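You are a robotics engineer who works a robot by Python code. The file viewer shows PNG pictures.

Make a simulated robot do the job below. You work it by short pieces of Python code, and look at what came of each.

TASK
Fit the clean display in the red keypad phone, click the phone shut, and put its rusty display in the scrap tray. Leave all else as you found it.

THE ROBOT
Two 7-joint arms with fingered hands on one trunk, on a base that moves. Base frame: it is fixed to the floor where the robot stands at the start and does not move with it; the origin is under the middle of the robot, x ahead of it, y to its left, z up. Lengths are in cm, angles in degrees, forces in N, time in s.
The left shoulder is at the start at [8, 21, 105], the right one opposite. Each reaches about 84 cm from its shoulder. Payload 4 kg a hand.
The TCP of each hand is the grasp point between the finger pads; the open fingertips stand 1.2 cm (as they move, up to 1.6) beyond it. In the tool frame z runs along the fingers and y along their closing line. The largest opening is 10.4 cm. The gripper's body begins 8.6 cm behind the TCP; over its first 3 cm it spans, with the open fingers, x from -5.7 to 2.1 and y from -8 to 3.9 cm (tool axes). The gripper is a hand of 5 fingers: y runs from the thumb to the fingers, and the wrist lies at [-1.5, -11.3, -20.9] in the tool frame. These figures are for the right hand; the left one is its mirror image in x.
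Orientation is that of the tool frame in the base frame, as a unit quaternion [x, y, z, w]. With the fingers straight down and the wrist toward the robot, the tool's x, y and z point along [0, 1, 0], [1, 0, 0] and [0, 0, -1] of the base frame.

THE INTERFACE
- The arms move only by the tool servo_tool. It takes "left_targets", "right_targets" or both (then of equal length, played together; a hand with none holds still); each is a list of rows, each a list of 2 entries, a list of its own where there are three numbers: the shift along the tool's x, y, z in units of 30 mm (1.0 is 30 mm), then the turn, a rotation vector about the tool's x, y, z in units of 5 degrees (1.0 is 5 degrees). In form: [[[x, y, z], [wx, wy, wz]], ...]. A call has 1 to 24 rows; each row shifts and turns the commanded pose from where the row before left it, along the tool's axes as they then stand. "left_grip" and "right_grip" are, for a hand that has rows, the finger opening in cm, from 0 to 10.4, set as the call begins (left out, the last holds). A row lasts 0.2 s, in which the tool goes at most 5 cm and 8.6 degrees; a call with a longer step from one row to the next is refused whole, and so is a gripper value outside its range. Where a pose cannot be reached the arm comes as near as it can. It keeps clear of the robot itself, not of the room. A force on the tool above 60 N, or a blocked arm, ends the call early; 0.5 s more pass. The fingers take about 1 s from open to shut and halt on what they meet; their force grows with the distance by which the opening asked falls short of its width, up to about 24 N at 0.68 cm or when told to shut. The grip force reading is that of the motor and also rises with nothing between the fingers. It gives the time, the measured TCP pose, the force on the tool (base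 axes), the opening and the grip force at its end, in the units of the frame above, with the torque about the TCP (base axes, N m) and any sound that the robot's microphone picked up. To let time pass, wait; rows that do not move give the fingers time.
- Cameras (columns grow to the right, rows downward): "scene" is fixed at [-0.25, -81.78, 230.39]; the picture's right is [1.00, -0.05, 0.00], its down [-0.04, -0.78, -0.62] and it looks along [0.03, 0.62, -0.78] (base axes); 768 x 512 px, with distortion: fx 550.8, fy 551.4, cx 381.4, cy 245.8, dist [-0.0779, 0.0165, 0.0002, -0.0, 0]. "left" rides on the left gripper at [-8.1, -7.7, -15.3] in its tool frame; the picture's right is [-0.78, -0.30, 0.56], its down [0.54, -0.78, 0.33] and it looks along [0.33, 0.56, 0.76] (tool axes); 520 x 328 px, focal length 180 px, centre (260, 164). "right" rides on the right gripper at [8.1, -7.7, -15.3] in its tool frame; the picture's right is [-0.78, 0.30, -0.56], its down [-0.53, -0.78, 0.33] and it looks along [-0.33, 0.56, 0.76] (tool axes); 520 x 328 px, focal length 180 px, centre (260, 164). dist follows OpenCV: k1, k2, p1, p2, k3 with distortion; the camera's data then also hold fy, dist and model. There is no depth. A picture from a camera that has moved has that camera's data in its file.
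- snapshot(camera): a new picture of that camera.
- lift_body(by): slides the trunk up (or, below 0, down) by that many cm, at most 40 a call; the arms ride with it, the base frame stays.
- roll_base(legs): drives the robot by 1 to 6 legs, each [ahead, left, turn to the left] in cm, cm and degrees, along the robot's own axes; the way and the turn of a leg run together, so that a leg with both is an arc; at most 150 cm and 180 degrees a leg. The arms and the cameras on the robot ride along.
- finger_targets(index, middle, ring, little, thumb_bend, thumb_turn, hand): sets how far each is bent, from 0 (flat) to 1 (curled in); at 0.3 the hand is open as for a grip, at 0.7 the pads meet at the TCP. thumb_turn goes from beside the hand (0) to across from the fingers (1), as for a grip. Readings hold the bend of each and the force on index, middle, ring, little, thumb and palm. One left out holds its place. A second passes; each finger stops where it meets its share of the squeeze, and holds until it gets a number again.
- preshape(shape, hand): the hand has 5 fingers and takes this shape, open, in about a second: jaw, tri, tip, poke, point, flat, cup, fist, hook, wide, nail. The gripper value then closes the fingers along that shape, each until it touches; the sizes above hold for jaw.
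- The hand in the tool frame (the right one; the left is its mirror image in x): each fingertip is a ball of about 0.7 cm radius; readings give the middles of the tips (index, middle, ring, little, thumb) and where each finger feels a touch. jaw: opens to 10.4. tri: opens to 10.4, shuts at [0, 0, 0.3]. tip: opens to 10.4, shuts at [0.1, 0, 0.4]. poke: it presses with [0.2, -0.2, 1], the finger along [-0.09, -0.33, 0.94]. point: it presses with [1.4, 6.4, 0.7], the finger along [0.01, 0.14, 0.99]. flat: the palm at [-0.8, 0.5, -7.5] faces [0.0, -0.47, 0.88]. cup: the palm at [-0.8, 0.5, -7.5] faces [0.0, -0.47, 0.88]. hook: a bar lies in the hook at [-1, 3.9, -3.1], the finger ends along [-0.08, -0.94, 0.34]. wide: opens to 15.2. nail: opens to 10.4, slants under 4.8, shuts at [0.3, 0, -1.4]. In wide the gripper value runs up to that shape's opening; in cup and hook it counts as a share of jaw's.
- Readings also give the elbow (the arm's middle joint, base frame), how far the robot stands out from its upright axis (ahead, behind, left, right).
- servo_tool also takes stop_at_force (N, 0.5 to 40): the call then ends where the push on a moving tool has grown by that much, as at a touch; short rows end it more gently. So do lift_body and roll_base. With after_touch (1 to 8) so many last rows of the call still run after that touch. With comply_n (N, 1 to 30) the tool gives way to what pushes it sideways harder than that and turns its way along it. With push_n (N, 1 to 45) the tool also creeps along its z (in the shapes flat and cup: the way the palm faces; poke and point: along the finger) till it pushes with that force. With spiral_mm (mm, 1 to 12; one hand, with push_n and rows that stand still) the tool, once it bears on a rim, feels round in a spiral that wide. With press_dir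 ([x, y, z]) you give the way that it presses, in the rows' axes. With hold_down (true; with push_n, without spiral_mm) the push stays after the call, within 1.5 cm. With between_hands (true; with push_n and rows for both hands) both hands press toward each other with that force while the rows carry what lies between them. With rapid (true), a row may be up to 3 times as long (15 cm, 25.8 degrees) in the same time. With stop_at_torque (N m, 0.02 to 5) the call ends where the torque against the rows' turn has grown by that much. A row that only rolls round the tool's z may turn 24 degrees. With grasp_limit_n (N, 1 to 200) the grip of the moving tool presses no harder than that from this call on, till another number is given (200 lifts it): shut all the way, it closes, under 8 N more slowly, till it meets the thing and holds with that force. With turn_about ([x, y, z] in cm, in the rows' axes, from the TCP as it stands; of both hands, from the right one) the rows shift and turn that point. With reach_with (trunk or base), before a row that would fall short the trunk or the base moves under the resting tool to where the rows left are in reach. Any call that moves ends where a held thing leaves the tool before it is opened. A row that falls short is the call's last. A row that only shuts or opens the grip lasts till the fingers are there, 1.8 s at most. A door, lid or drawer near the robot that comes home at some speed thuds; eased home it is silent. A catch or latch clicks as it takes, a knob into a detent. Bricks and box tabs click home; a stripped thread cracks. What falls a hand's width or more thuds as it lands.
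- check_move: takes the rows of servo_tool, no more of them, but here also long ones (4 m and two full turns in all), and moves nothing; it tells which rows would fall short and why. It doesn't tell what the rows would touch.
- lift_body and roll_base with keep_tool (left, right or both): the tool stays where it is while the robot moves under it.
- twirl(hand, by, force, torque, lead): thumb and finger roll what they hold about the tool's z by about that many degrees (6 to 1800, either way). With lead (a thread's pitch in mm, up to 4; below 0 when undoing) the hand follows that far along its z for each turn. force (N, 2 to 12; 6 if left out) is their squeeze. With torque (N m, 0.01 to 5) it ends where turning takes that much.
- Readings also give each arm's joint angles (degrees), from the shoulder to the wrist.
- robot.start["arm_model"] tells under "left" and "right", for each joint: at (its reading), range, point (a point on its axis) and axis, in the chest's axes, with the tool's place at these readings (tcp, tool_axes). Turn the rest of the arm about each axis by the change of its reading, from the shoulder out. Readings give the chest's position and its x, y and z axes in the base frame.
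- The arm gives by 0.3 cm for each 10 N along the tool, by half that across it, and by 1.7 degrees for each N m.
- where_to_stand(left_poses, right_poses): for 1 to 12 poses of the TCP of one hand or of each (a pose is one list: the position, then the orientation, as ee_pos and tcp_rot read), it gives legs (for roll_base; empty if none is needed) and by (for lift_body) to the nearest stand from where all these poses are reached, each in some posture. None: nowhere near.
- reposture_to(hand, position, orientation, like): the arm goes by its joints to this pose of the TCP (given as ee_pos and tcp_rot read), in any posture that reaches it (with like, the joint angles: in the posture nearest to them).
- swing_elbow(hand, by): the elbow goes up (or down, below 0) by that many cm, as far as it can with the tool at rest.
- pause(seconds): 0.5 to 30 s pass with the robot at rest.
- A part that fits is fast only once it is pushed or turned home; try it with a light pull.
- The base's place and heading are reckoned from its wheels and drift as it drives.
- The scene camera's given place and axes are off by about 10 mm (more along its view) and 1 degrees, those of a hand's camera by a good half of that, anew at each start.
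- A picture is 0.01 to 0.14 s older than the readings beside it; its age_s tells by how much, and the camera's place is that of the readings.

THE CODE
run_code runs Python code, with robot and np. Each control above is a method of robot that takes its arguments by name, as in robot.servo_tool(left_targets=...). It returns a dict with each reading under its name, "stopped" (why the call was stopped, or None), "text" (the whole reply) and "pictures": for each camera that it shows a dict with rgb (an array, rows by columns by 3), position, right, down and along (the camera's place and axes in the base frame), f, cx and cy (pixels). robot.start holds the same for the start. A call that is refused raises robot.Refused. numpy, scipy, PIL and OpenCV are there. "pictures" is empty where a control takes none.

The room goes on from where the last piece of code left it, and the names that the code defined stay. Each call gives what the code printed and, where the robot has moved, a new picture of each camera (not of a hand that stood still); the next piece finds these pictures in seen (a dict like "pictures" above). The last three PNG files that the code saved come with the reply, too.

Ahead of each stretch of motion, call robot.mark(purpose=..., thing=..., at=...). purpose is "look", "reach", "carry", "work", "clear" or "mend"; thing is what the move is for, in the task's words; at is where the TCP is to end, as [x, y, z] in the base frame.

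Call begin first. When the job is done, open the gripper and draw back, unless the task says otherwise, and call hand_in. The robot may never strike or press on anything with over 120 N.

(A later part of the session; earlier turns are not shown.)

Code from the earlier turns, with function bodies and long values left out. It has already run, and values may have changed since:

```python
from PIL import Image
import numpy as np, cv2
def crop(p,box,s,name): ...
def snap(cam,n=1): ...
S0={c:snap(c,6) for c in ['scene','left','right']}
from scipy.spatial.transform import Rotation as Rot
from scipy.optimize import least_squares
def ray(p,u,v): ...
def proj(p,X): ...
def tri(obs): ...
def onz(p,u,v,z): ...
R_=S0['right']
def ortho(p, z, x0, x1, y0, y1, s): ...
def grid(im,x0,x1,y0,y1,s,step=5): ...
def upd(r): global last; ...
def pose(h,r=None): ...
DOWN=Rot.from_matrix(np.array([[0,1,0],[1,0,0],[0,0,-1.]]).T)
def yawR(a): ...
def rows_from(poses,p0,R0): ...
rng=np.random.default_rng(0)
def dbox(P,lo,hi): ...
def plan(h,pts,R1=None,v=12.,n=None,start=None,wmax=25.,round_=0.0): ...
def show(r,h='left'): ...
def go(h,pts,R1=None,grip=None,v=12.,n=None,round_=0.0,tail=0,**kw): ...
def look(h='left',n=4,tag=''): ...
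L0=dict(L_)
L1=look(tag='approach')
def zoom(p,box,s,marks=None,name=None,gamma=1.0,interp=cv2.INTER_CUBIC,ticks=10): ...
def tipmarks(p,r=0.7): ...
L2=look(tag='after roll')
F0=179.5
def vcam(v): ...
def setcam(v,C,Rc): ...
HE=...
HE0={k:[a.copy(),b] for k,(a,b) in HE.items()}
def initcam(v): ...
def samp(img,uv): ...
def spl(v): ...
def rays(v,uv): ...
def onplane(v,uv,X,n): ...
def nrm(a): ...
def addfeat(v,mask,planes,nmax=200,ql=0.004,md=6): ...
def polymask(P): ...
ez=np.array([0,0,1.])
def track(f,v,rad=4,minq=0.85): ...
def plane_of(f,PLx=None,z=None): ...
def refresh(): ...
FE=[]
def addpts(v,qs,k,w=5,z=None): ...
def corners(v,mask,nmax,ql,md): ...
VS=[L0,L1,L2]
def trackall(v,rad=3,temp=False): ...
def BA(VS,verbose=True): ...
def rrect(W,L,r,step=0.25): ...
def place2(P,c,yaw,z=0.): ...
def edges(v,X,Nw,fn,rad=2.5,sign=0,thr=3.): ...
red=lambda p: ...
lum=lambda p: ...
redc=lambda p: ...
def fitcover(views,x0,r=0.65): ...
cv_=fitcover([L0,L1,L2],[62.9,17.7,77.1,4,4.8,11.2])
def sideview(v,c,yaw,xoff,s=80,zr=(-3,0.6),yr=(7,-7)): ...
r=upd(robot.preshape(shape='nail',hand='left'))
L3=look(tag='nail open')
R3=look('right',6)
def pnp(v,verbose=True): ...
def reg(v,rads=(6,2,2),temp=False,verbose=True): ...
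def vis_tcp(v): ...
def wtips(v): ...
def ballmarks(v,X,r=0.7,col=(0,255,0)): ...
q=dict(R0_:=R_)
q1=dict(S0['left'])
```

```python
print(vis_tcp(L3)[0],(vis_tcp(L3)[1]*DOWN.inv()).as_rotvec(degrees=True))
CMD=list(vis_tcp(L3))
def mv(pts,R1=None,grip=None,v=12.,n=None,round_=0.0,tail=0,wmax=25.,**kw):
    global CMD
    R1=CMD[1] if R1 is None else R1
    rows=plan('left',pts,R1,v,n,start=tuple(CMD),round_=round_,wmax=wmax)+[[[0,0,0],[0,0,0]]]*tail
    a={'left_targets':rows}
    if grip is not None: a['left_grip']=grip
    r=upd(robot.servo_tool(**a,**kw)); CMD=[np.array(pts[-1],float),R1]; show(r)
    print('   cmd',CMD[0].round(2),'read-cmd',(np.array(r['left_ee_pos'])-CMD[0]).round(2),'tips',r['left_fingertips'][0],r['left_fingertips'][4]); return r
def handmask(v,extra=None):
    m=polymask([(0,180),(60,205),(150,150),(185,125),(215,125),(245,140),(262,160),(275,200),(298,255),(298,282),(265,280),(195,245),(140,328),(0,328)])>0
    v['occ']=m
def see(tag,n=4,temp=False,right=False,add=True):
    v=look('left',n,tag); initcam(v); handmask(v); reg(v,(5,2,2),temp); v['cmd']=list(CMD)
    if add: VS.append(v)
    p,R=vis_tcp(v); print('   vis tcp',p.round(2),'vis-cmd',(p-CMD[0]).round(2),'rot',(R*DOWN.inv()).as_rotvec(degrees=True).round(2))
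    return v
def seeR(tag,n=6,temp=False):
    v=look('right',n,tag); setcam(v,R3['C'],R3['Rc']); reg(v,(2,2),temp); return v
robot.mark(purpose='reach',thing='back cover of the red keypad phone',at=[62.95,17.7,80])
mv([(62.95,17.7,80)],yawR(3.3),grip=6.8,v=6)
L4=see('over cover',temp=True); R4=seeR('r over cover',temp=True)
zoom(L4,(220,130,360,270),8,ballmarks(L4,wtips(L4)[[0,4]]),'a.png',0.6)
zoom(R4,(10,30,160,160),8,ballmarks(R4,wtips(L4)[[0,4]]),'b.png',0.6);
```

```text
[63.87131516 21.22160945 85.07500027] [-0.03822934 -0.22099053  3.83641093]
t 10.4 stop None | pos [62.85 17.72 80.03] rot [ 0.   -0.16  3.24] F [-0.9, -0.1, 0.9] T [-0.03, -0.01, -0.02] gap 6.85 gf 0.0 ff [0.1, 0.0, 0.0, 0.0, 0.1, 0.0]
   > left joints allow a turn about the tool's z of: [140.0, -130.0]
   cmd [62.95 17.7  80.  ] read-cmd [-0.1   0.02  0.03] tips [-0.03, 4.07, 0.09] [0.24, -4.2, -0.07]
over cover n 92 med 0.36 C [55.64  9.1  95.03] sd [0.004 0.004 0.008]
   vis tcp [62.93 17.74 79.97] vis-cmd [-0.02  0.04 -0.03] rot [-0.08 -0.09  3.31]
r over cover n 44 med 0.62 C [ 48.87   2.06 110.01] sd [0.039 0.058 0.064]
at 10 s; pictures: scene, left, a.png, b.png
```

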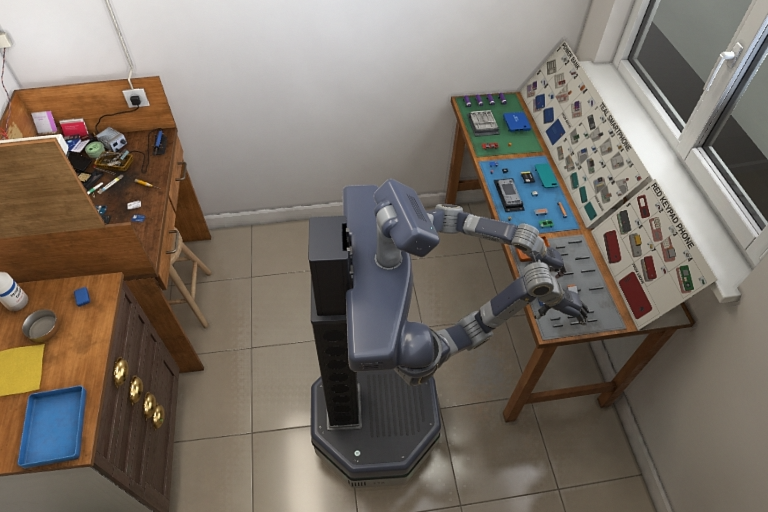

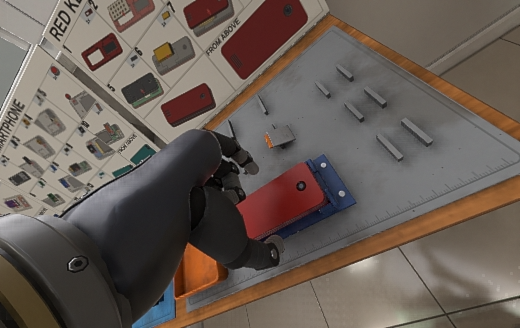

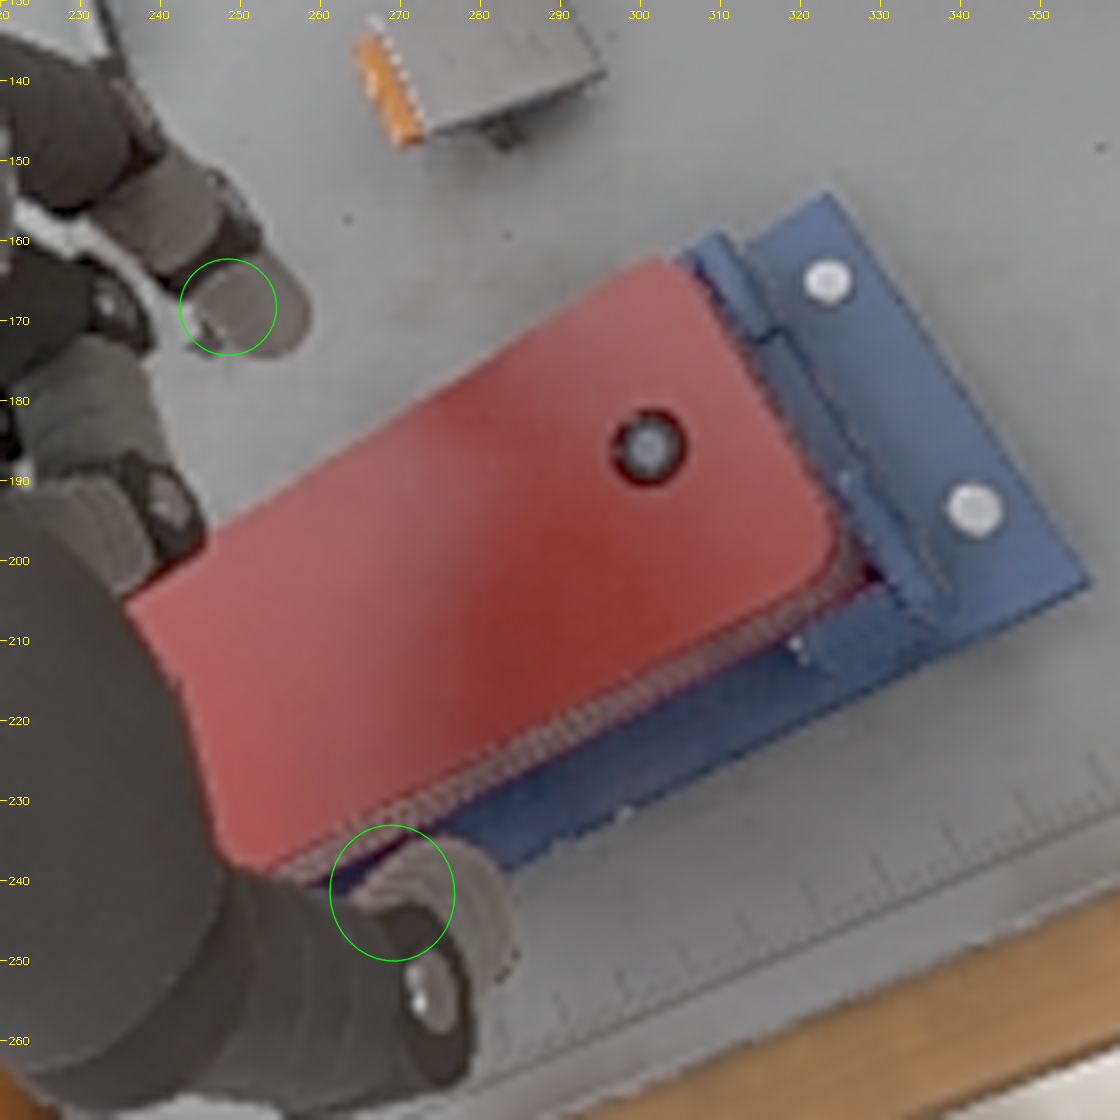

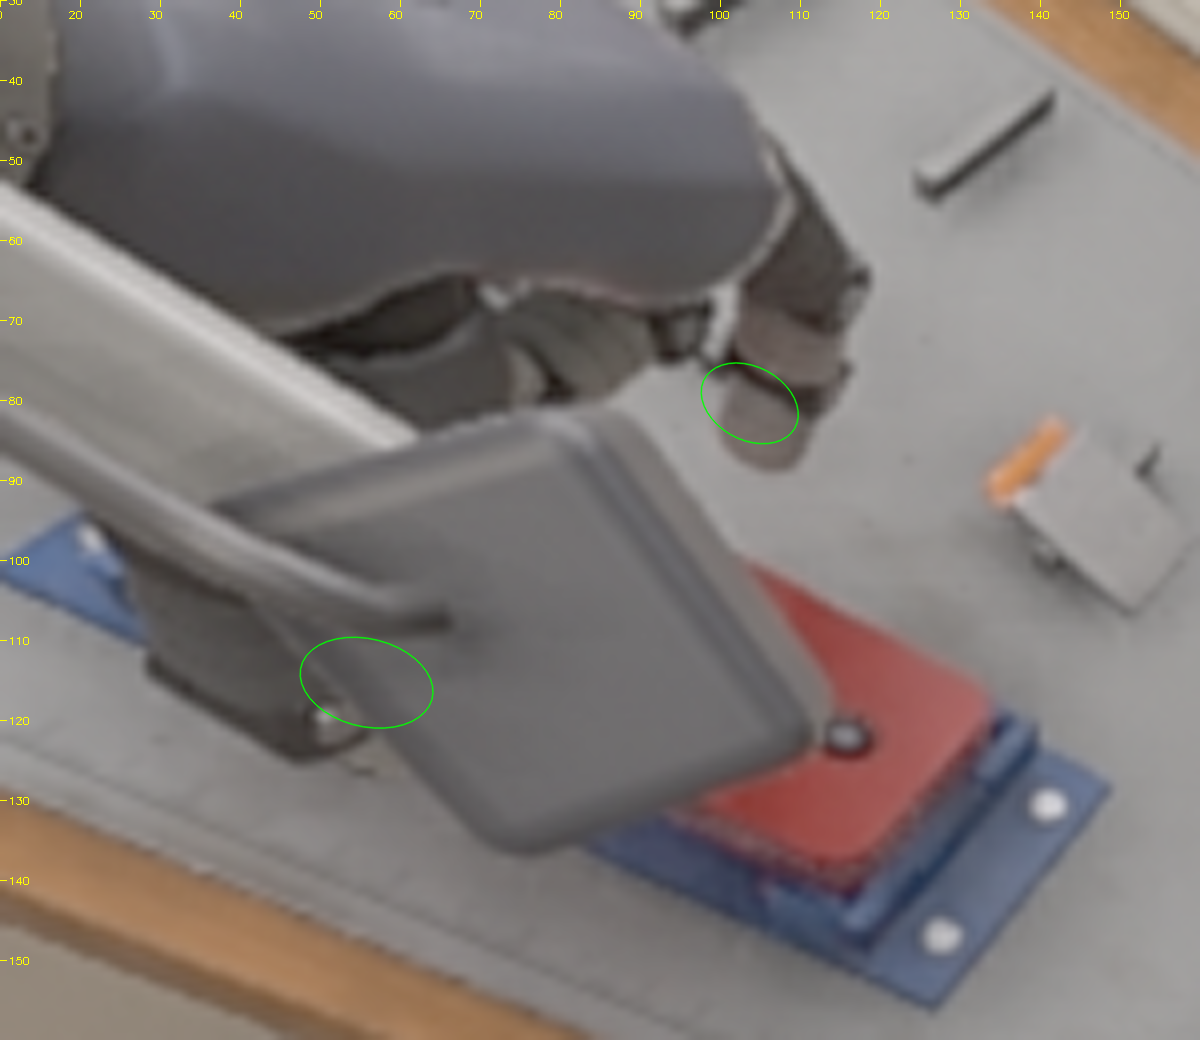

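```python
from scipy.optimize import minimize
cR,RhR=HE0['right']
# right hand with fingers shut, as spheres (tool frame): x,y,z,r
RS=np.array([[0,0,0,1.6],[-2.8,1,-.5,1.6],[-4.2,1.5,-1.5,1.5],[0.5,3,-4,1.8],[-4,3,-4.5,1.8],[0,-3,-4,2],[0,0.5,-9,3],[-3,0.5,-9,3],[0,-4.5,-8.5,2.7],[-1.5,-4,-13,4.2],[-1.5,-7,-16,4.6],[-1.5,-11.3,-20.9,5.2],[8.6,-8.5,-16.3,3.2],[4,-9,-17.5,2.5]])
LS=np.array([[0,3,0,1.3],[0,-3,0,1.3],[0,4,-4,2],[4,2,-4.5,1.8],[0,-4.5,-4,2],[0,0.5,-9,3],[3,0.5,-9,3],[0,-4.5,-8.5,2.7],[1.5,-4,-13,4.2],[1.5,-7,-16,4.6],[1.5,-11.3,-20.9,5.2],[-8.6,-8.5,-16.3,3.2],[-4,-9,-17.5,2.5]])
WP=[(63,14.5,76),(63,17.7,76),(63,21,77),(67,15,76),(72,14.5,75),(76,17,76),(81,18.5,75.5),(63,14.5,81),(72,14.5,81)]
LW=np.vstack([np.c_[np.array(p)+yawR(3.3).apply(LS[:,:3]),LS[:,3]] for p in WP])
KP=np.array([(60.3,17.7,77.3),(63,11.5,76),(65.5,17.7,78),(60.3,22.5,77),(65.8,12,77.3)])
def evalpose(x,clear=5.,elr=(17,32)):
    R=Rot.from_rotvec(x[3:])*DOWN;p=x[:3];H=p+R.apply(RS[:,:3]);C=p+R.apply(cR);Y=(R*RhR).inv().apply(KP-C)
    uv=Y[:,:2]/np.maximum(Y[:,2:],1)*F0+[260,164]
    dl=(np.linalg.norm(H[:,None]-LW[None,:,:3],axis=2)-RS[:,3:]-LW[None,:,3]).min()
    dt=(dbox(H,[54.5,-4,0],[100,120,75.2])-RS[:,3]).min()
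    w=(KP[0]-C)/np.linalg.norm(KP[0]-C);el=np.degrees(np.arcsin(-w[2]))
    pen=10*max(0,clear-dl)+10*max(0,2.5-dt)+np.maximum(0,12-uv).sum()+np.maximum(0,uv[:,1]-315).sum()+np.maximum(0,uv[:,0]-205).sum()+max(0,elr[0]-el)+max(0,el-elr[1])+max(0,np.linalg.norm(H[11]-[13,-21,105])-55)
    return (Y[0,2]+Y[1,2])/2+pen,dl,dt,el,uv,C,H[11],R
sol=[]
for i in range(40):
    x0=np.r_[rng.uniform([45,-8,72],[72,6,86]),rng.normal(0,0.3,3)+[0,-0.7,0.2]]
    s=minimize(lambda x:evalpose(x)[0],x0,method='Nelder-Mead',options=dict(maxfev=1500,initial_simplex=x0+np.vstack([np.zeros(6),np.diag([3,3,3,.2,.2,.2])])));sol.append((s.fun,s.x))
sol.sort(key=lambda t:t[0])
for f_,x in sol[:14]:
    e=evalpose(x);print(round(f_,1),'tcp',x[:3].round(1),'rv',np.degrees(x[3:]).round(),'cl',round(e[1],1),round(e[2],1),'el',round(e[3]),'uv',e[4][:2].round().ravel(),'cam',e[5].round(1),'W',e[6].round())
```

```text
12.5 tcp [75.2  1.4 79.3] rv [ 11. -40.  46.] cl 5.0 2.5 el 20 uv [ 14.  32.  71. 115.] cam [58.  -3.9 85.2] W [ 60. -15.  88.]
12.6 tcp [75.5  1.9 79.3] rv [ 11. -44.  49.] cl 5.0 2.5 el 17 uv [ 26.  29.  75. 109.] cam [58.1 -4.2 84. ] W [ 61. -15.  87.]
12.7 tcp [76.   1.2 81.1] rv [ 10. -48.  50.] cl 5.0 4.3 el 17 uv [ 12.  26.  54. 105.] cam [58.5 -5.3 84.4] W [ 61. -16.  87.]
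13.0 tcp [75.9  1.2 80.6] rv [  9. -38.  49.] cl 5.0 3.8 el 23 uv [ 12.  32.  60. 114.] cam [58.9 -4.4 86.9] W [ 62. -15.  90.]
13.1 tcp [76.9  1.2 79.3] rv [ 12. -36.  51.] cl 6.2 2.5 el 21 uv [ 12.  27.  56. 104.] cam [60.5 -5.4 86.2] W [ 64. -16.  89.]
13.4 tcp [74.7 -0.3 81.8] rv [  8. -50.  48.] cl 5.0 5.0 el 17 uv [ 15.  29.  59. 107.] cam [56.8 -6.  84.6] W [ 59. -17.  88.]
14.0 tcp [70.8  3.8 80.6] rv [ 50. -47.  18.] cl 5.0 2.5 el 20 uv [ 43. 255. 135. 268.] cam [53.5 -2.5 85. ] W [ 54. -13.  79.]
14.2 tcp [71.8 -1.3 79.5] rv [  8. -44.  39.] cl 5.0 2.7 el 17 uv [ 33.  39.  95. 115.] cam [53.7 -4.4 84.4] W [ 54. -16.  87.]
14.2 tcp [72.3 -1.6 81. ] rv [  7. -47.  41.] cl 5.0 4.2 el 17 uv [ 26.  36.  81. 113.] cam [54.1 -5.3 84.6] W [ 55. -17.  88.]
14.4 tcp [73.9 -1.3 79.3] rv [ 11. -42.  45.] cl 6.3 2.5 el 17 uv [ 33.  30.  84. 102.] cam [56.5 -6.4 84.8] W [ 59. -17.  88.]
14.7 tcp [70.5 -2.4 80.7] rv [  5. -47.  37.] cl 5.0 3.9 el 17 uv [ 33.  40.  94. 115.] cam [52.  -4.5 84.6] W [ 52. -16.  87.]
15.2 tcp [67.1 -2.4 79.3] rv [  4. -44.  28.] cl 5.0 2.5 el 17 uv [ 49.  47. 121. 121.] cam [48.8 -1.7 84.2] W [ 47. -13.  87.]
15.5 tcp [50.3  6.8 73.7] rv [ -9. -20. -39.] cl 5.0 2.5 el 28 uv [131.  60. 194.  84.] cam [46.  21.4 85. ] W [36. 18. 89.]
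16.0 tcp [65.8 -3.4 79.3] rv [  4. -43.  25.] cl 5.8 2.5 el 17 uv [ 51.  48. 122. 118.] cam [47.6 -2.1 84.5] W [ 46. -13.  87.]
at 10 s; pictures: none, as the robot has not moved
```

```python
KP=np.array([(60.2,17.7,78.3),(63,11.5,76),(65.5,17.7,79),(60.0,13,77),(65.8,12,77.3),(72,15,75)])
def ev2(x):
    e=evalpose(x,5.5,(18,26)); uv=e[4]
    return e[0]+np.maximum(0,26-uv).sum()+10*max(0,3.2-e[2])
best=None
for f_,x0 in sol[:6]:
    for k in range(2):
        s=minimize(ev2,x0,method='Nelder-Mead',options=dict(maxfev=2500,initial_simplex=x0+np.vstack([np.zeros(6),np.diag([1,1,1,.08,.08,.08])])));x0=s.x
    if best is None or s.fun<best.fun: best=s
x=best.x;e=evalpose(x);print(best.fun,x[:3].round(1),np.degrees(x[3:]).round(),e[1:4],e[4].round(),e[5].round(1),e[6].round())
pO,RO=x[:3].copy(),e[7]
rowsR=plan('right',[(66,-6,88),pO],RO,v=12,round_=8,wmax=22)
p,R=pose('right');LN=np.c_[CMD[0]+CMD[1].apply(LS[:,:3]),LS[:,3]]
for row in rowsR:
    p=p+R.apply(np.array(row[0])*3);R=R*Rot.from_rotvec(np.radians(np.array(row[1])*5));H=p+R.apply(RS[:,:3])
    print(p.round(1),round((np.linalg.norm(H[:,None]-LN[None,:,:3],axis=2)-RS[:,3:]-LN[None,:,3]).min(),1),round((dbox(H,[54.5,-4,0],[100,120,75.2])-RS[:,3]).min(),1))
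print(robot.check_move(right_targets=rowsR)['text'])
```

```text
14.08131839397439 [75.6  1.1 80. ] [ 11. -40.  53.] (np.float64(5.5000014422974575), np.float64(3.202587373809942), np.float64(18.00013014302952)) [[ 45.  26.]
 [ 78. 108.]
 [124.  67.]
 [ 26.  62.]
 [126. 111.]
 [165. 135.]] [58.9 -5.8 85.9] [ 62. -16.  89.]
[57.1 -5.3 94.9] 9.0 18.1
[57.7 -5.3 94.4] 9.1 17.7
[58.7 -5.4 93.6] 9.2 16.9
[60.  -5.5 92.6] 8.8 15.9
[61.6 -5.6 91.4] 8.1 14.7
[63.3 -5.6 90.1] 7.4 13.4
[65.  -5.3 88.7] 6.9 12.0
[66.8 -4.7 87.2] 6.6 10.5
[68.6 -3.9 85.8] 6.7 9.0
[70.2 -2.9 84.5] 7.2 7.7
[71.6 -1.8 83.3] 7.9 6.5
[72.9 -0.9 82.2] 8.9 5.4
[74.  -0.1 81.3] 10.0 4.5
[74.9  0.6 80.6] 11.0 3.8
[75.4  1.  80.2] 11.7 3.4
[75.6  1.1 80. ] 12.0 3.2
every row is in reach
right fingertips at the last pose, as now bent (base frame): [[77.6, 5.4, 83.4], [79.0, 4.4, 83.7], [80.1, 3.2, 84.2], [80.4, 1.4, 85.7], [73.2, -2.8, 76.3]]
at 10 s; pictures: scene
```

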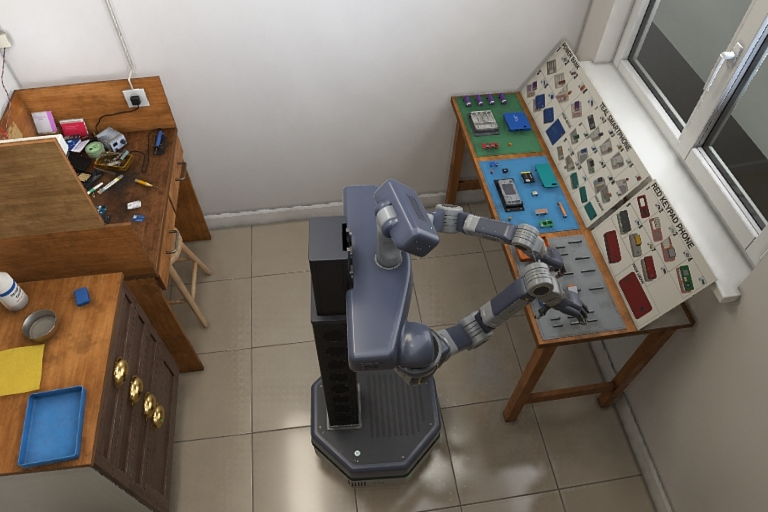

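```python
robot.mark(purpose='look',thing='layers of the red keypad phone, from the side',at=[float(a) for a in pO.round(1)])
r=upd(robot.servo_tool(right_targets=rowsR,right_grip=1.5)); show(r,'right'); show(r)
R5=look('right',8,'observer'); initcam(R5)
L5=see('over cover 2',temp=True,add=False)
zoom(R5,(0,0,220,170),6,ballmarks(R5,wtips(L5)[[0,4]]),'a.png',0.6);
```

```text
t 14.5 stop None | pos [75.6   1.07 80.15] rot [ 11.33 -39.47  52.6 ] F [-0.3, 0.0, 1.1] T [-0.01, -0.02, 0.01] gap 1.45 gf 0.0 ff [0.0, 0.0, 0.0, 0.0, 0.1, 0.1]
   > right joints allow a turn about the tool's z of: [170.0, -60.0]
t 14.5 stop None | pos [62.84 17.68 80.05] rot [ 0.   -0.16  3.24] F [-0.1, 0.0, 0.3] T [0.02, 0.01, 0.0] gap 6.85 gf 0.1 ff [0.1, 0.0, 0.0, 0.0, 0.1, 0.0]
   > right joints allow a turn about the tool's z of: [170.0, -60.0]
over cover 2 n 91 med 0.38 C [55.63  9.07 95.06] sd [0.004 0.005 0.008]
   vis tcp [62.92 17.7  79.99] vis-cmd [-0.03  0.   -0.01] rot [-0.09 -0.09  3.34]
at 15 s; pictures: scene, right, a.png
```

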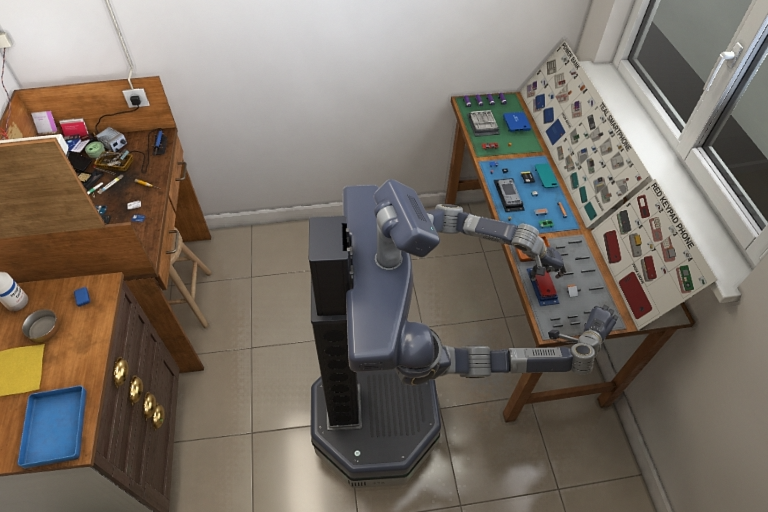

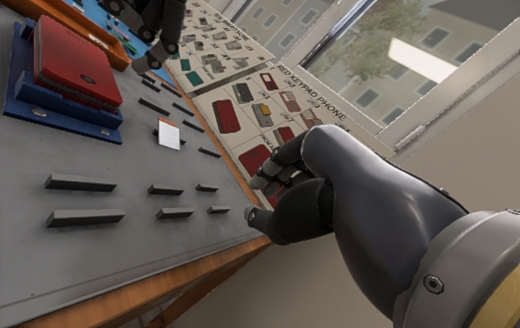

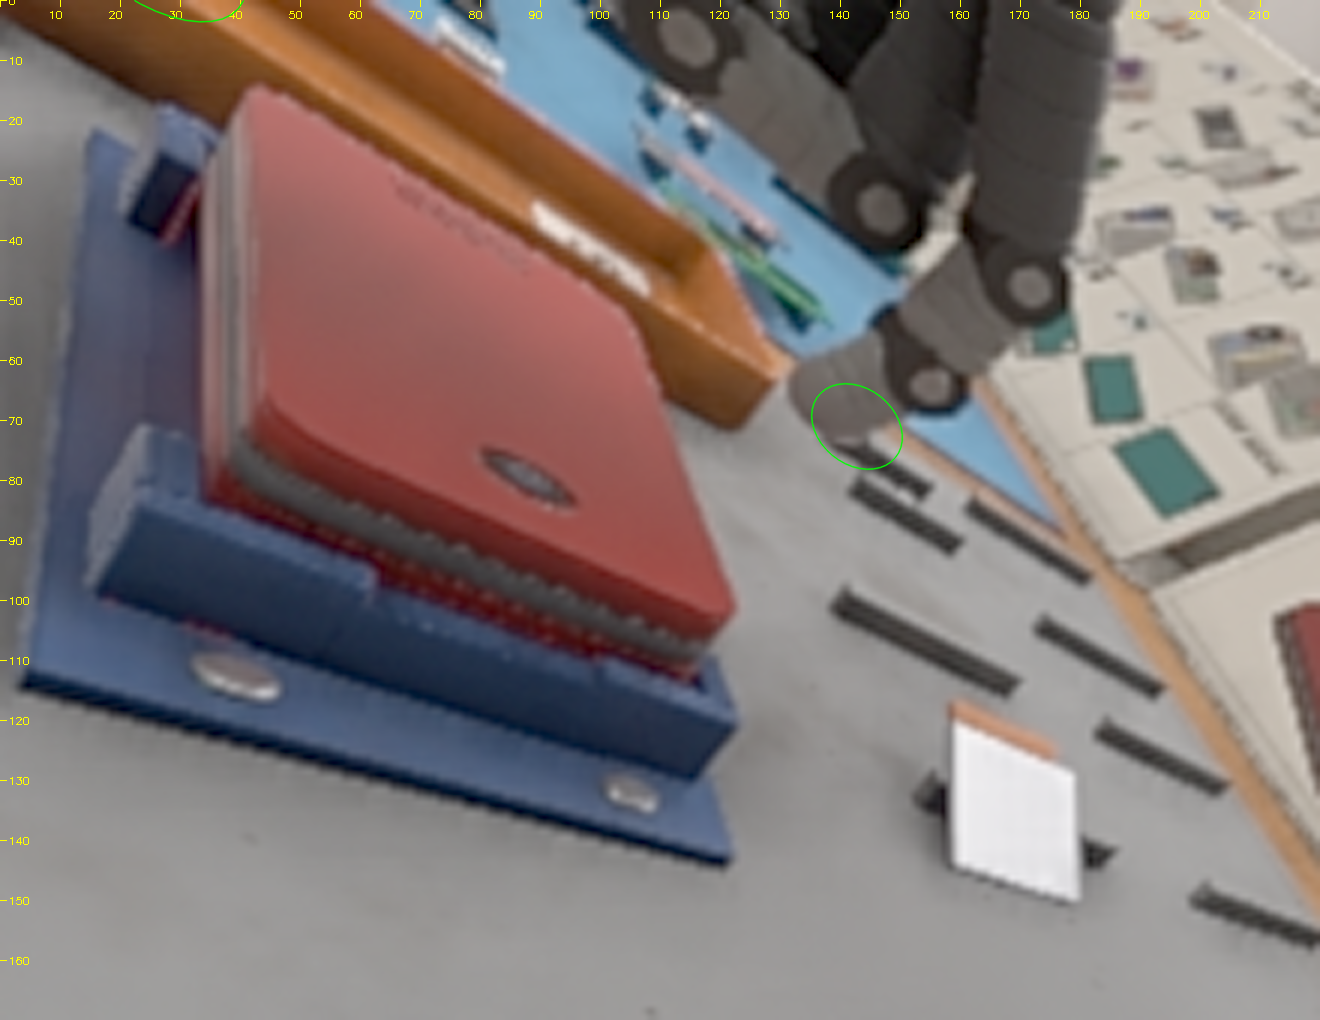

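```python
BA(VS,2)
def near(q): return min(FE,key=lambda f:np.linalg.norm(f['q']-q) if f['ref'] is L2 else 1e9)
man=[((384.3,198.4),(39.5,112.5)),((363.8,171.7),(105.2,132)),((347.2,191.2),(88,79.5))]
X=np.array([near(np.array(a))['X'] for a,b in man]);uv=np.array([b for a,b in man])
print(proj(R5,X)-uv)
R0=R5['Rc'];C0=R5['C'].copy()
def res(x):
    Y=(R0*Rot.from_rotvec(x[3:])).inv().apply(X-C0-x[:3]); return np.r_[(Y[:,:2]/Y[:,2:]*F0+[260,164]-uv).ravel()/0.5,x[:3]/0.7,np.degrees(x[3:])/0.7]
s=least_squares(res,np.zeros(6));print(s.x[:3],np.degrees(s.x[3:]),s.fun[:6]);setcam(R5,C0+s.x[:3],R0*Rot.from_rotvec(s.x[3:]))
R5['occ']=polymask([(245,180),(275,145),(320,120),(520,200),(520,328),(350,328),(325,240),(245,245)])>0
reg(R5,(5,3,2,2),True)
zoom(R5,(0,0,360,328),3.5,[('c',f['obs'][id(R5)][1],1.2) for f in FE if id(R5) in f['obs']]+[('c',proj(R5,f['X'])[0],.4,(255,0,0)) for f in FE]+[('l',proj(R5,place2(rrect(cv_[4],cv_[5],.65)[0],cv_[:3],cv_[3])),True)],'a.png',0.6,ticks=20);
```

```text
n 283 median 0.56 dt [0.03 0.07 0.11] +- [0.59 0.59 0.22] drot [0.4  0.05 0.13] +- [0.24 0.17 0.26] zm 74.29 0.17
   start [ 0.01 -0.02  0.04] [ 0.03 -0.11 -0.03]
   approach [ 0.05 -0.05 -0.06] [-0.03  0.09 -0.  ]
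   after roll [-0.08  0.05  0.07] [ 0.05 -0.08 -0.06]
   over cover [ 0.02  0.02 -0.05] [-0.06  0.07  0.06]
tips []
[[-3.56218133  3.0450561 ]
 [-1.89872342  3.60048256]
 [-1.63228857  4.1353202 ]]
[-0.18031575 -0.11974125 -0.10571846] [-0.93826604  0.04475147  0.12222117] [-0.51079847 -1.02870013  0.65627429  0.01803016 -0.01469119  1.22293541]
observer n 43 med 0.55 C [58.73 -6.07 86.1 ] sd [0.013 0.031 0.031]
at 15 s; pictures: a.png
```

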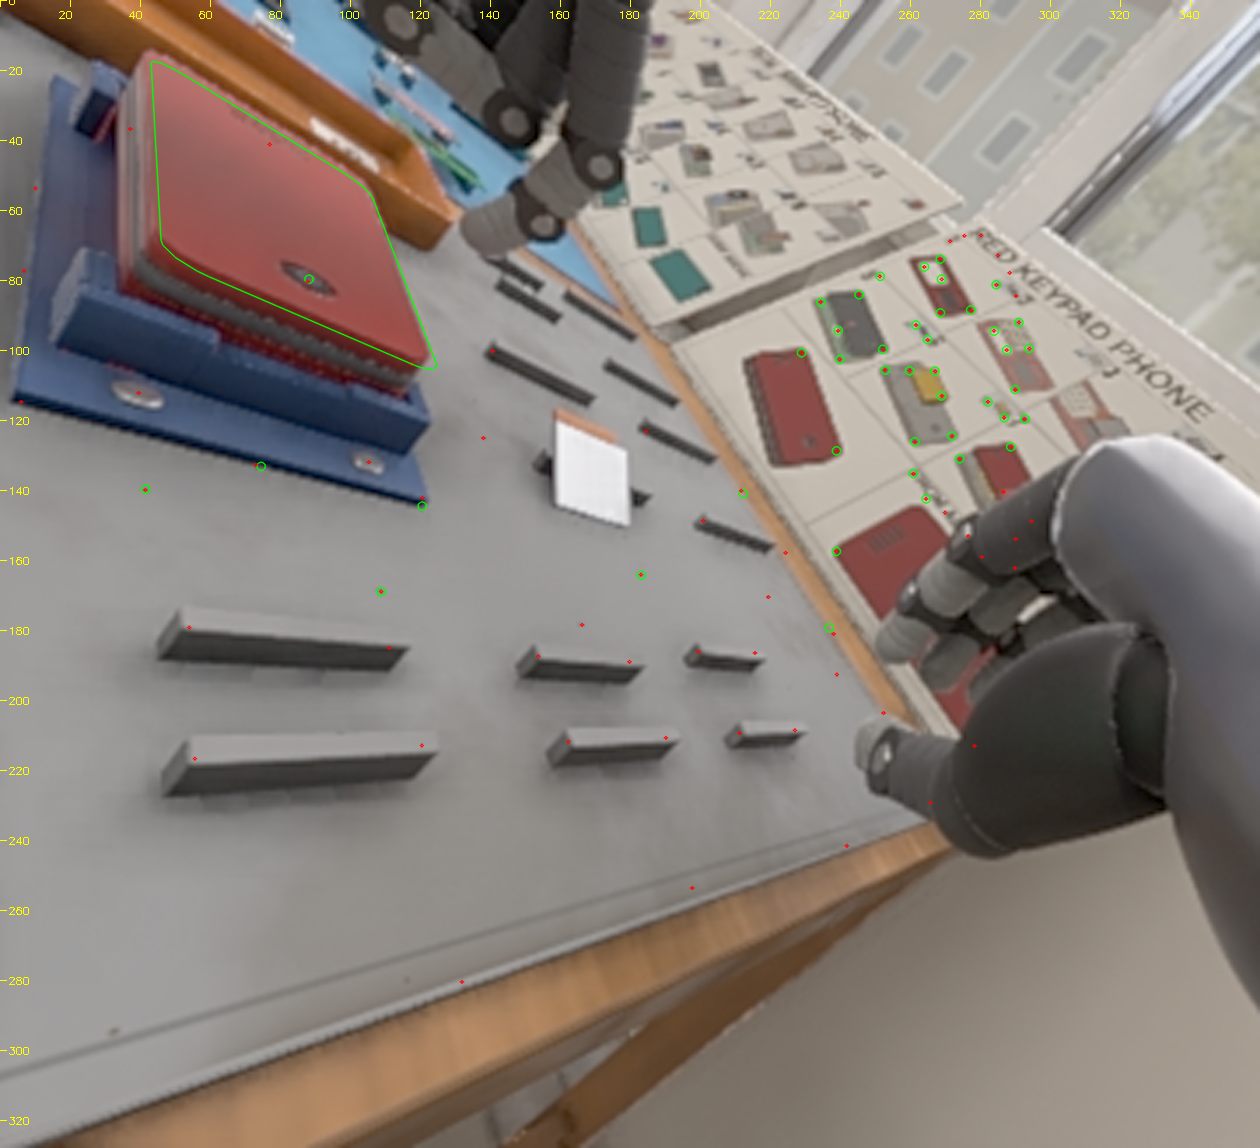

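```python
R5['sig']=1e4; VS.append(R5)
def manual(v):
    for a,b in man[:2]: near(np.array(a))['obs'][id(v)]=(v,np.array(b),np.eye(2)/0.25)
for it in range(2):
    for v in VS:
        if v is not L2: trackall(v,2,True)
    manual(R5); BA(VS,1)
reg(L5,(2,),True)
cv_=fitcover([L0,L1,L2,L4,R5],cv_)
Image.fromarray(np.hstack([zoom(R5,(122,48,172,88),14,None,None,0.6,ticks=5),zoom(L5,(235,150,270,190),14,None,None,0.6,ticks=5)])).save('a.png')
zoom(R5,(0,0,140,150),7,[('l',proj(R5,place2(rrect(cv_[4],cv_[5],.65)[0],cv_[:3],cv_[3])),True)],'b.png',0.6)
def endview(v,c,yaw,yoff,s=120,zr=(-3,0.6),xr=(-4,4)):
    xs=np.arange(xr[0],xr[1],1/s);zs=np.arange(zr[1],zr[0],-1/s);Y,Z=np.meshgrid(xs,zs)
    X=Rot.from_euler('z',yaw,degrees=True).apply(np.c_[Y.ravel(),np.full(Y.size,yoff),Z.ravel()])+c
    uv=proj(v,X).reshape(Y.shape+(2,)).astype(np.float32)
    im=cv2.remap(v['rgb'],uv[...,0]-.5,uv[...,1]-.5,cv2.INTER_CUBIC); im=(255*(im/255.)**0.55).astype(np.uint8)
    for z in np.arange(np.ceil(zr[0]*2)/2,zr[1],0.5):
        r=int((zr[1]-z)*s);cv2.line(im,(0,r),(25,r),(255,255,0),1);cv2.putText(im,'%.1f'%z,(28,r+4),0,0.4,(255,255,0),1)
        for x in np.arange(np.ceil(xr[0]),xr[1],1): cv2.drawMarker(im,(int((x-xr[0])*s),r),(255,255,0),cv2.MARKER_CROSS,5,1)
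    for x in np.arange(np.ceil(xr[0]),xr[1],1): cv2.putText(im,'%g'%x,(int((x-xr[0])*s)-5,12),0,0.4,(255,255,0),1)
    return im
Image.fromarray(np.vstack([endview(R5,cv_[:3],cv_[3],-cv_[5]/2,140),sideview(R5,cv_[:3],cv_[3],-cv_[4]/2)])).save('c.png')
```

```text
n 327 median 0.59 dt [0.   0.06 0.13] +- [0.59 0.59 0.22] drot [0.49 0.   0.11] +- [0.21 0.15 0.26] zm 74.29 0.17
n 328 median 0.6 dt [0.01 0.06 0.11] +- [0.59 0.59 0.22] drot [0.49 0.   0.11] +- [0.21 0.15 0.26] zm 74.3 0.17
over cover 2 n 91 med 0.34 C [55.6   9.16 95.14] sd [0.004 0.004 0.008]
[62.82 17.77 77.43  3.26  4.98 11.2 ] med 0.11 293
at 15 s; pictures: a.png, b.png, c.png
```

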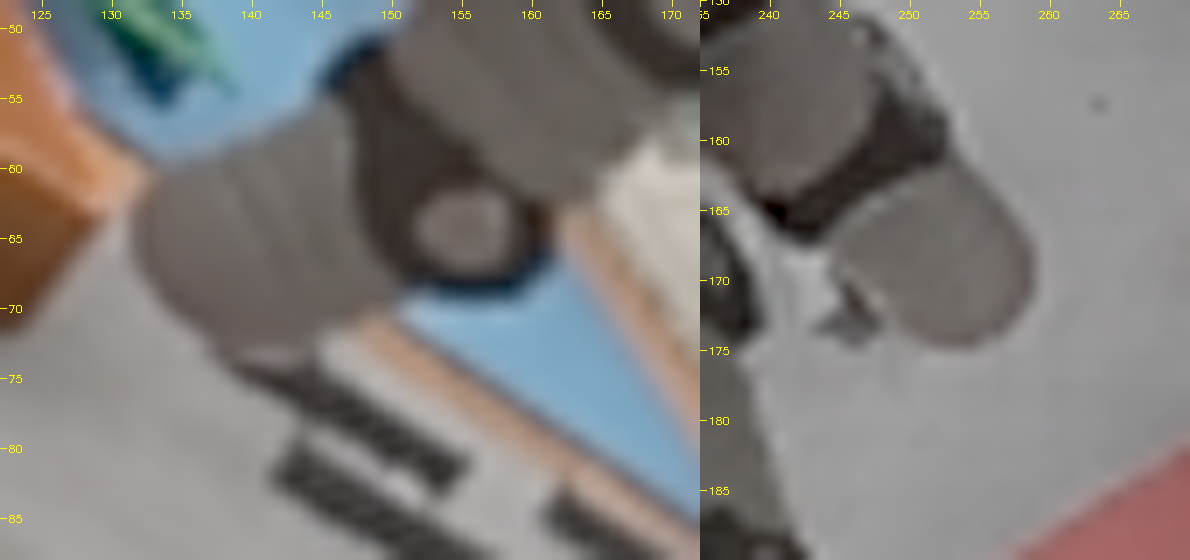

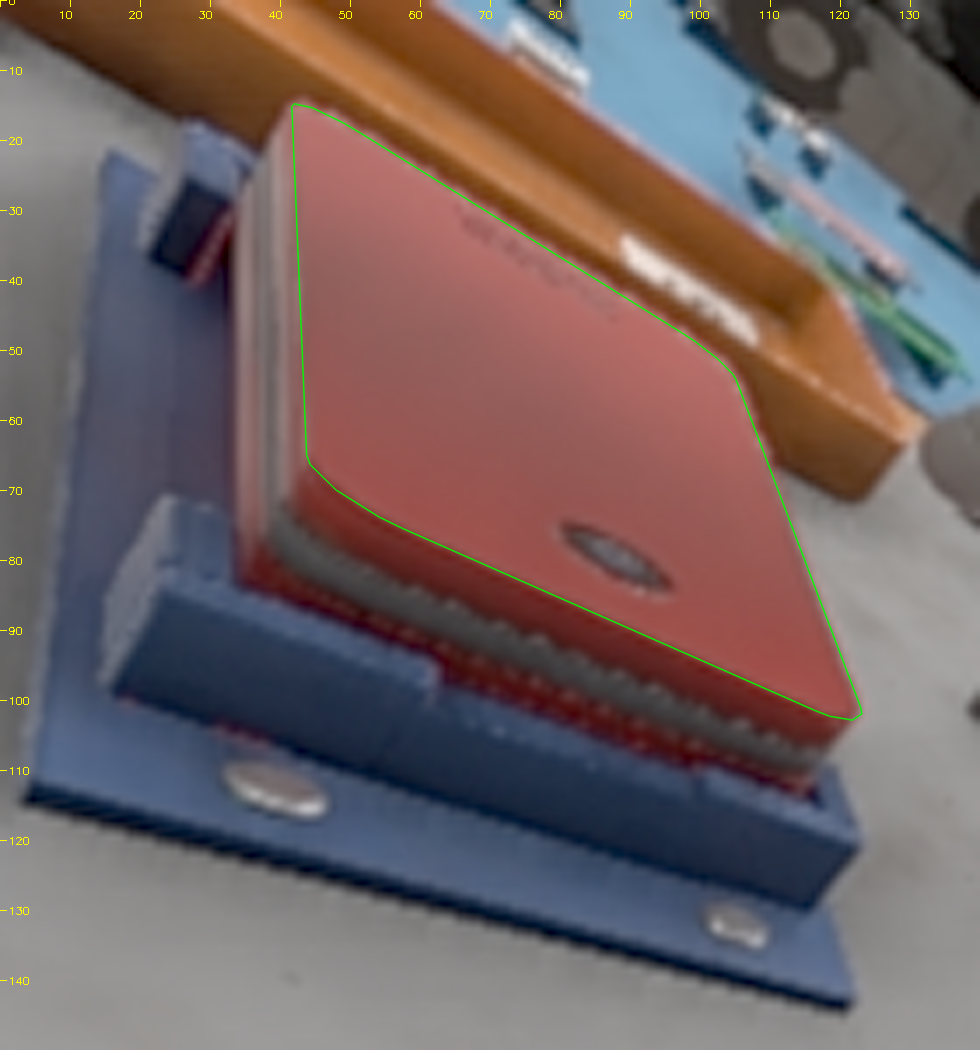

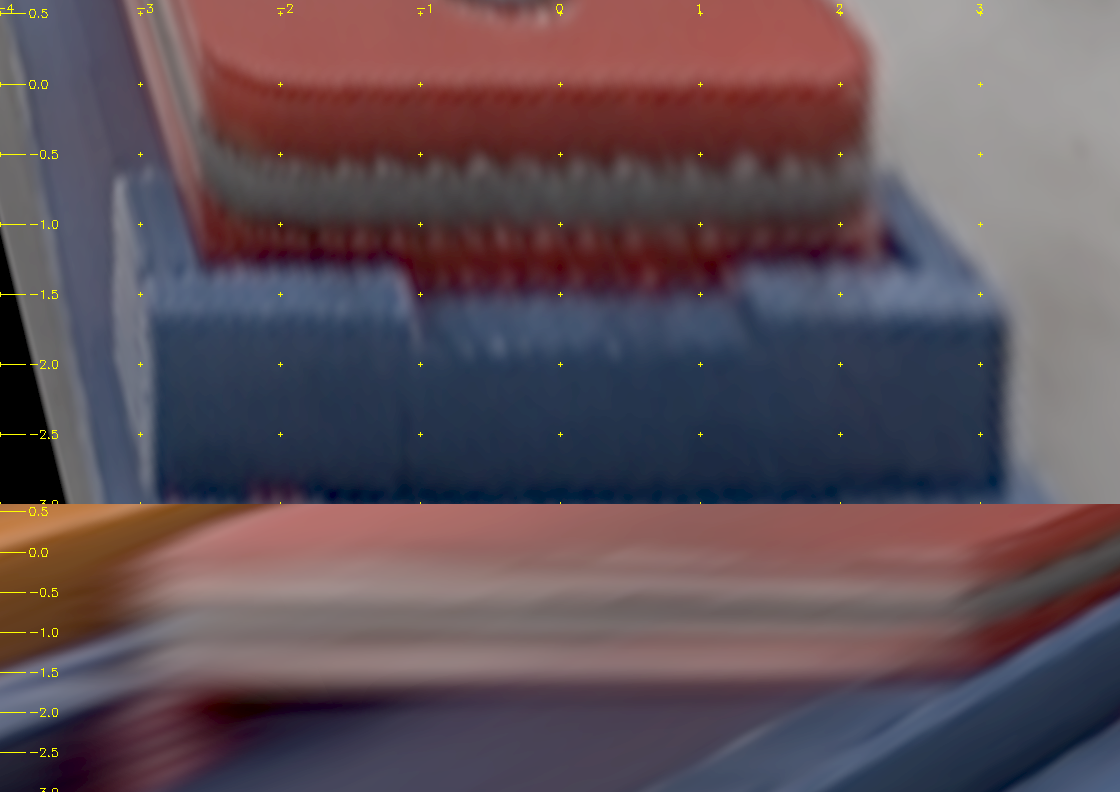

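```python
def fitball(obs,x0,r=None):
    def res(x):
        o=[]
        for v,uv in obs:
            d=rays(v,np.array(uv,float));d/=np.linalg.norm(d,axis=1,keepdims=True);w=x[:3]-v['position']
            o+=list(np.linalg.norm(np.cross(d,w),axis=1)-(r or x[3]))
        return o
    s=least_squares(res,np.r_[x0,0.7]); print(s.x.round(2),np.abs(s.fun).max().round(3)); return s.x
ob=[(R5,[(131.4,64.5),(132.7,60.7),(132.5,68),(135,71),(138,73.2),(141,74.3)]),(L5,[(259,169.5),(258.2,166),(257.5,173),(253.5,174.8),(250,174.2)])]
w=wtips(L5);print(w[[0,4]].round(2),vis_tcp(L5)[0])
b=fitball(ob,w[0]); print(b[:3]-w[0]); b=fitball(ob,w[0],0.7); print(b[:3]-w[0])
off=b[:3]-w[0]
zoom(L5,(220,130,360,270),7,ballmarks(L5,w[[0,4]]+off),'a.png',0.6)
zoom(L3,(220,130,320,290),6,ballmarks(L3,wtips(L3)[[0,4]]+off),'b.png',0.6)
zoom(R5,(100,20,200,100),9,ballmarks(R5,w[[0,4]]+off),'c.png',0.6);
```

```text
[[66.93 17.91 79.92]
 [58.65 17.7  80.07]] [62.86105511 17.70046895 80.00396281]
[66.56 17.48 79.94  0.72] 0.031
[-0.37067598 -0.42836288  0.0148338 ]
[66.54 17.48 79.92  0.7 ] 0.041
[-0.38421033 -0.43139858 -0.00505267]
at 15 s; pictures: a.png, b.png, c.png
```

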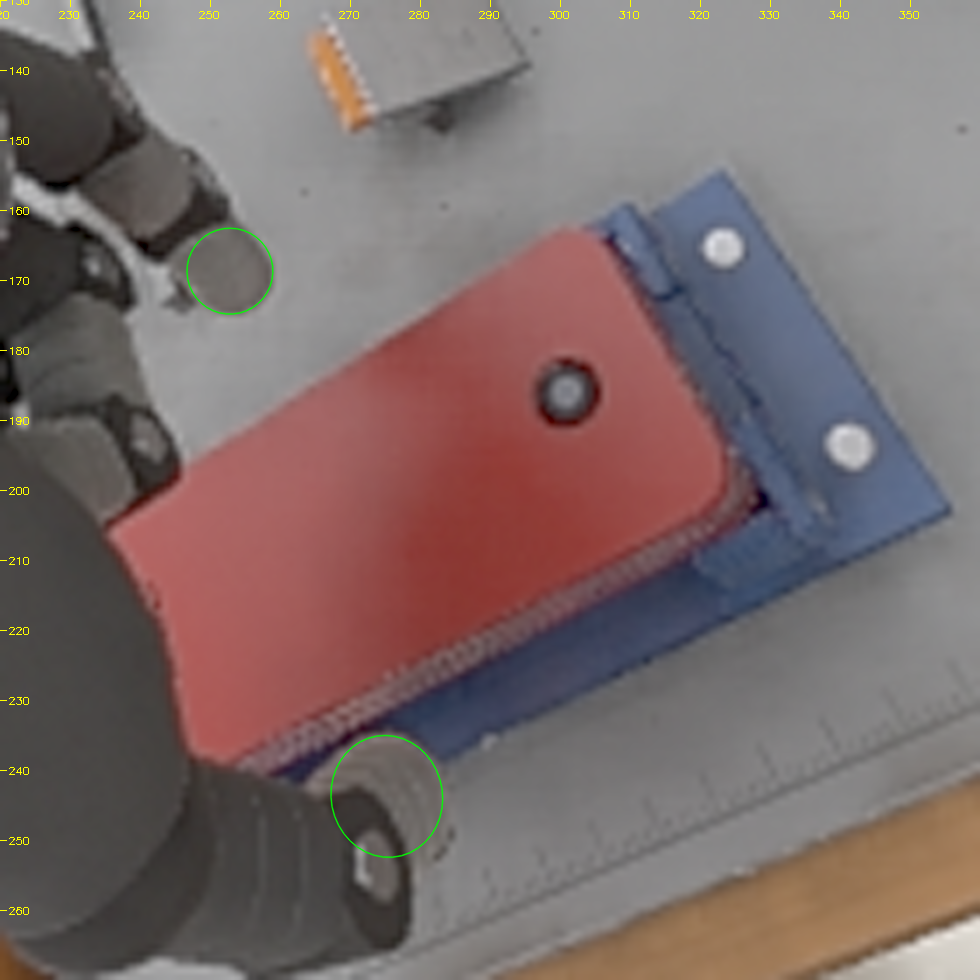

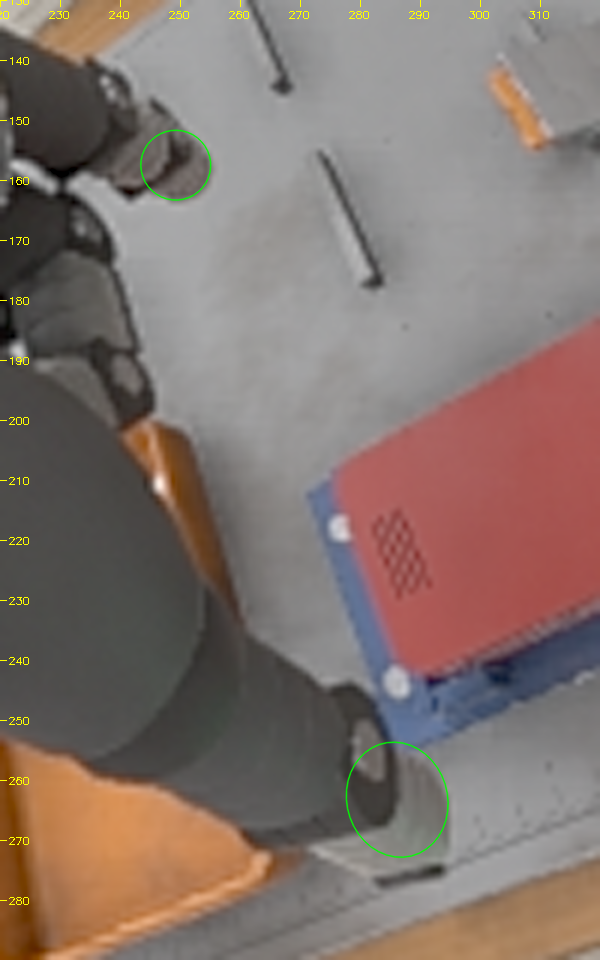

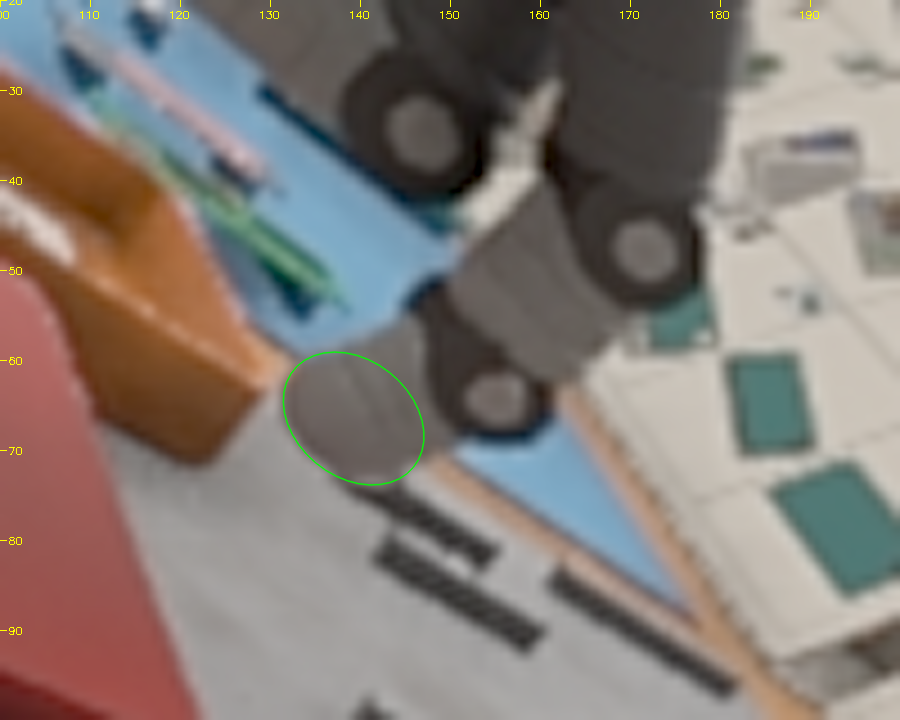

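```python
OFFT=vis_tcp(L5)[1].inv().apply(off)
def vis_tcp(v):
    t,Rh=HE[v['h']]; R=v['Rc']*Rh.inv(); return v['C']-R.apply(t)+R.apply(OFFT),R
CMD=[vis_tcp(L5)[0],CMD[1]]
print(CMD[0],(vis_tcp(L5)[1]*DOWN.inv()).as_rotvec(degrees=True))
def seeR(tag,n=6,temp=False):
    v=look('right',n,tag); setcam(v,R5['C'],R5['Rc']); v['occ']=R5['occ']
    # the right hand stands still: check for a shift against the first side view
    a=cv2.cvtColor(R5['rgb'],cv2.COLOR_RGB2GRAY).astype(np.float32)[150:300,10:240];b=cv2.cvtColor(v['rgb'],cv2.COLOR_RGB2GRAY).astype(np.float32)[150:300,10:240]
    try:
        cc,Wm=cv2.findTransformECC(a,b,np.eye(2,3,dtype=np.float32),cv2.MOTION_TRANSLATION,(3,50,1e-5),None,3); v['shift']=Wm[:,2].copy()
        v['cx']=260+float(Wm[0,2]);v['cy']=164+float(Wm[1,2]); print('   side cam shift',Wm[:,2].round(2))
    except Exception as e: print('ecc failed')
    return v
PH=cv_.copy(); YAW=3.26; RW=yawR(YAW)
tgt=np.array([PH[0],PH[1],77.15])-RW.apply([0.1,-0.06,0])
robot.mark(purpose='reach',thing='back cover of the red keypad phone',at=list(map(float,tgt.round(2))))
mv([tgt],RW,grip=6.0,v=3.5)
L6=see('at cover',temp=True); R6=seeR('at cover')
w=wtips(L6);print(w[[0,4]].round(2))
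zoom(L6,(220,130,360,270),7,ballmarks(L6,w[[0,4]]),'a.png',0.6)
zoom(R6,(0,0,170,130),7,ballmarks(R6,w[[0,4]]),'b.png',0.6);
```

```text
[62.47684478 17.26907037 79.99891015] [-0.07967285 -0.10948877  3.32552851]
t 16.0 stop None | pos [63.44 18.11 77.13] rot [ 0.   -0.16  3.24] F [-0.3, 0.3, -0.5] T [-0.02, -0.01, -0.04] gap 5.93 gf 0.0 ff [0.0, 0.1, 0.0, 0.0, 0.0, 0.1]
   > left joints allow a turn about the tool's z of: [140.0, -130.0]
   cmd [62.88 17.67 77.15] read-cmd [ 0.56  0.44 -0.02] tips [0.04, 3.69, -0.48] [0.06, -3.8, -0.59]
at cover n 74 med 0.38 C [56.02  9.49 92.36] sd [0.004 0.005 0.007]
   vis tcp [62.9  17.61 77.21] vis-cmd [ 0.02 -0.07  0.06] rot [-0.08 -0.12  3.35]
   side cam shift [ 0.04 -0.24]
[[66.58 17.86 77.7 ]
 [59.1  17.45 77.79]]
at 16 s; pictures: scene, left, a.png, b.png
```

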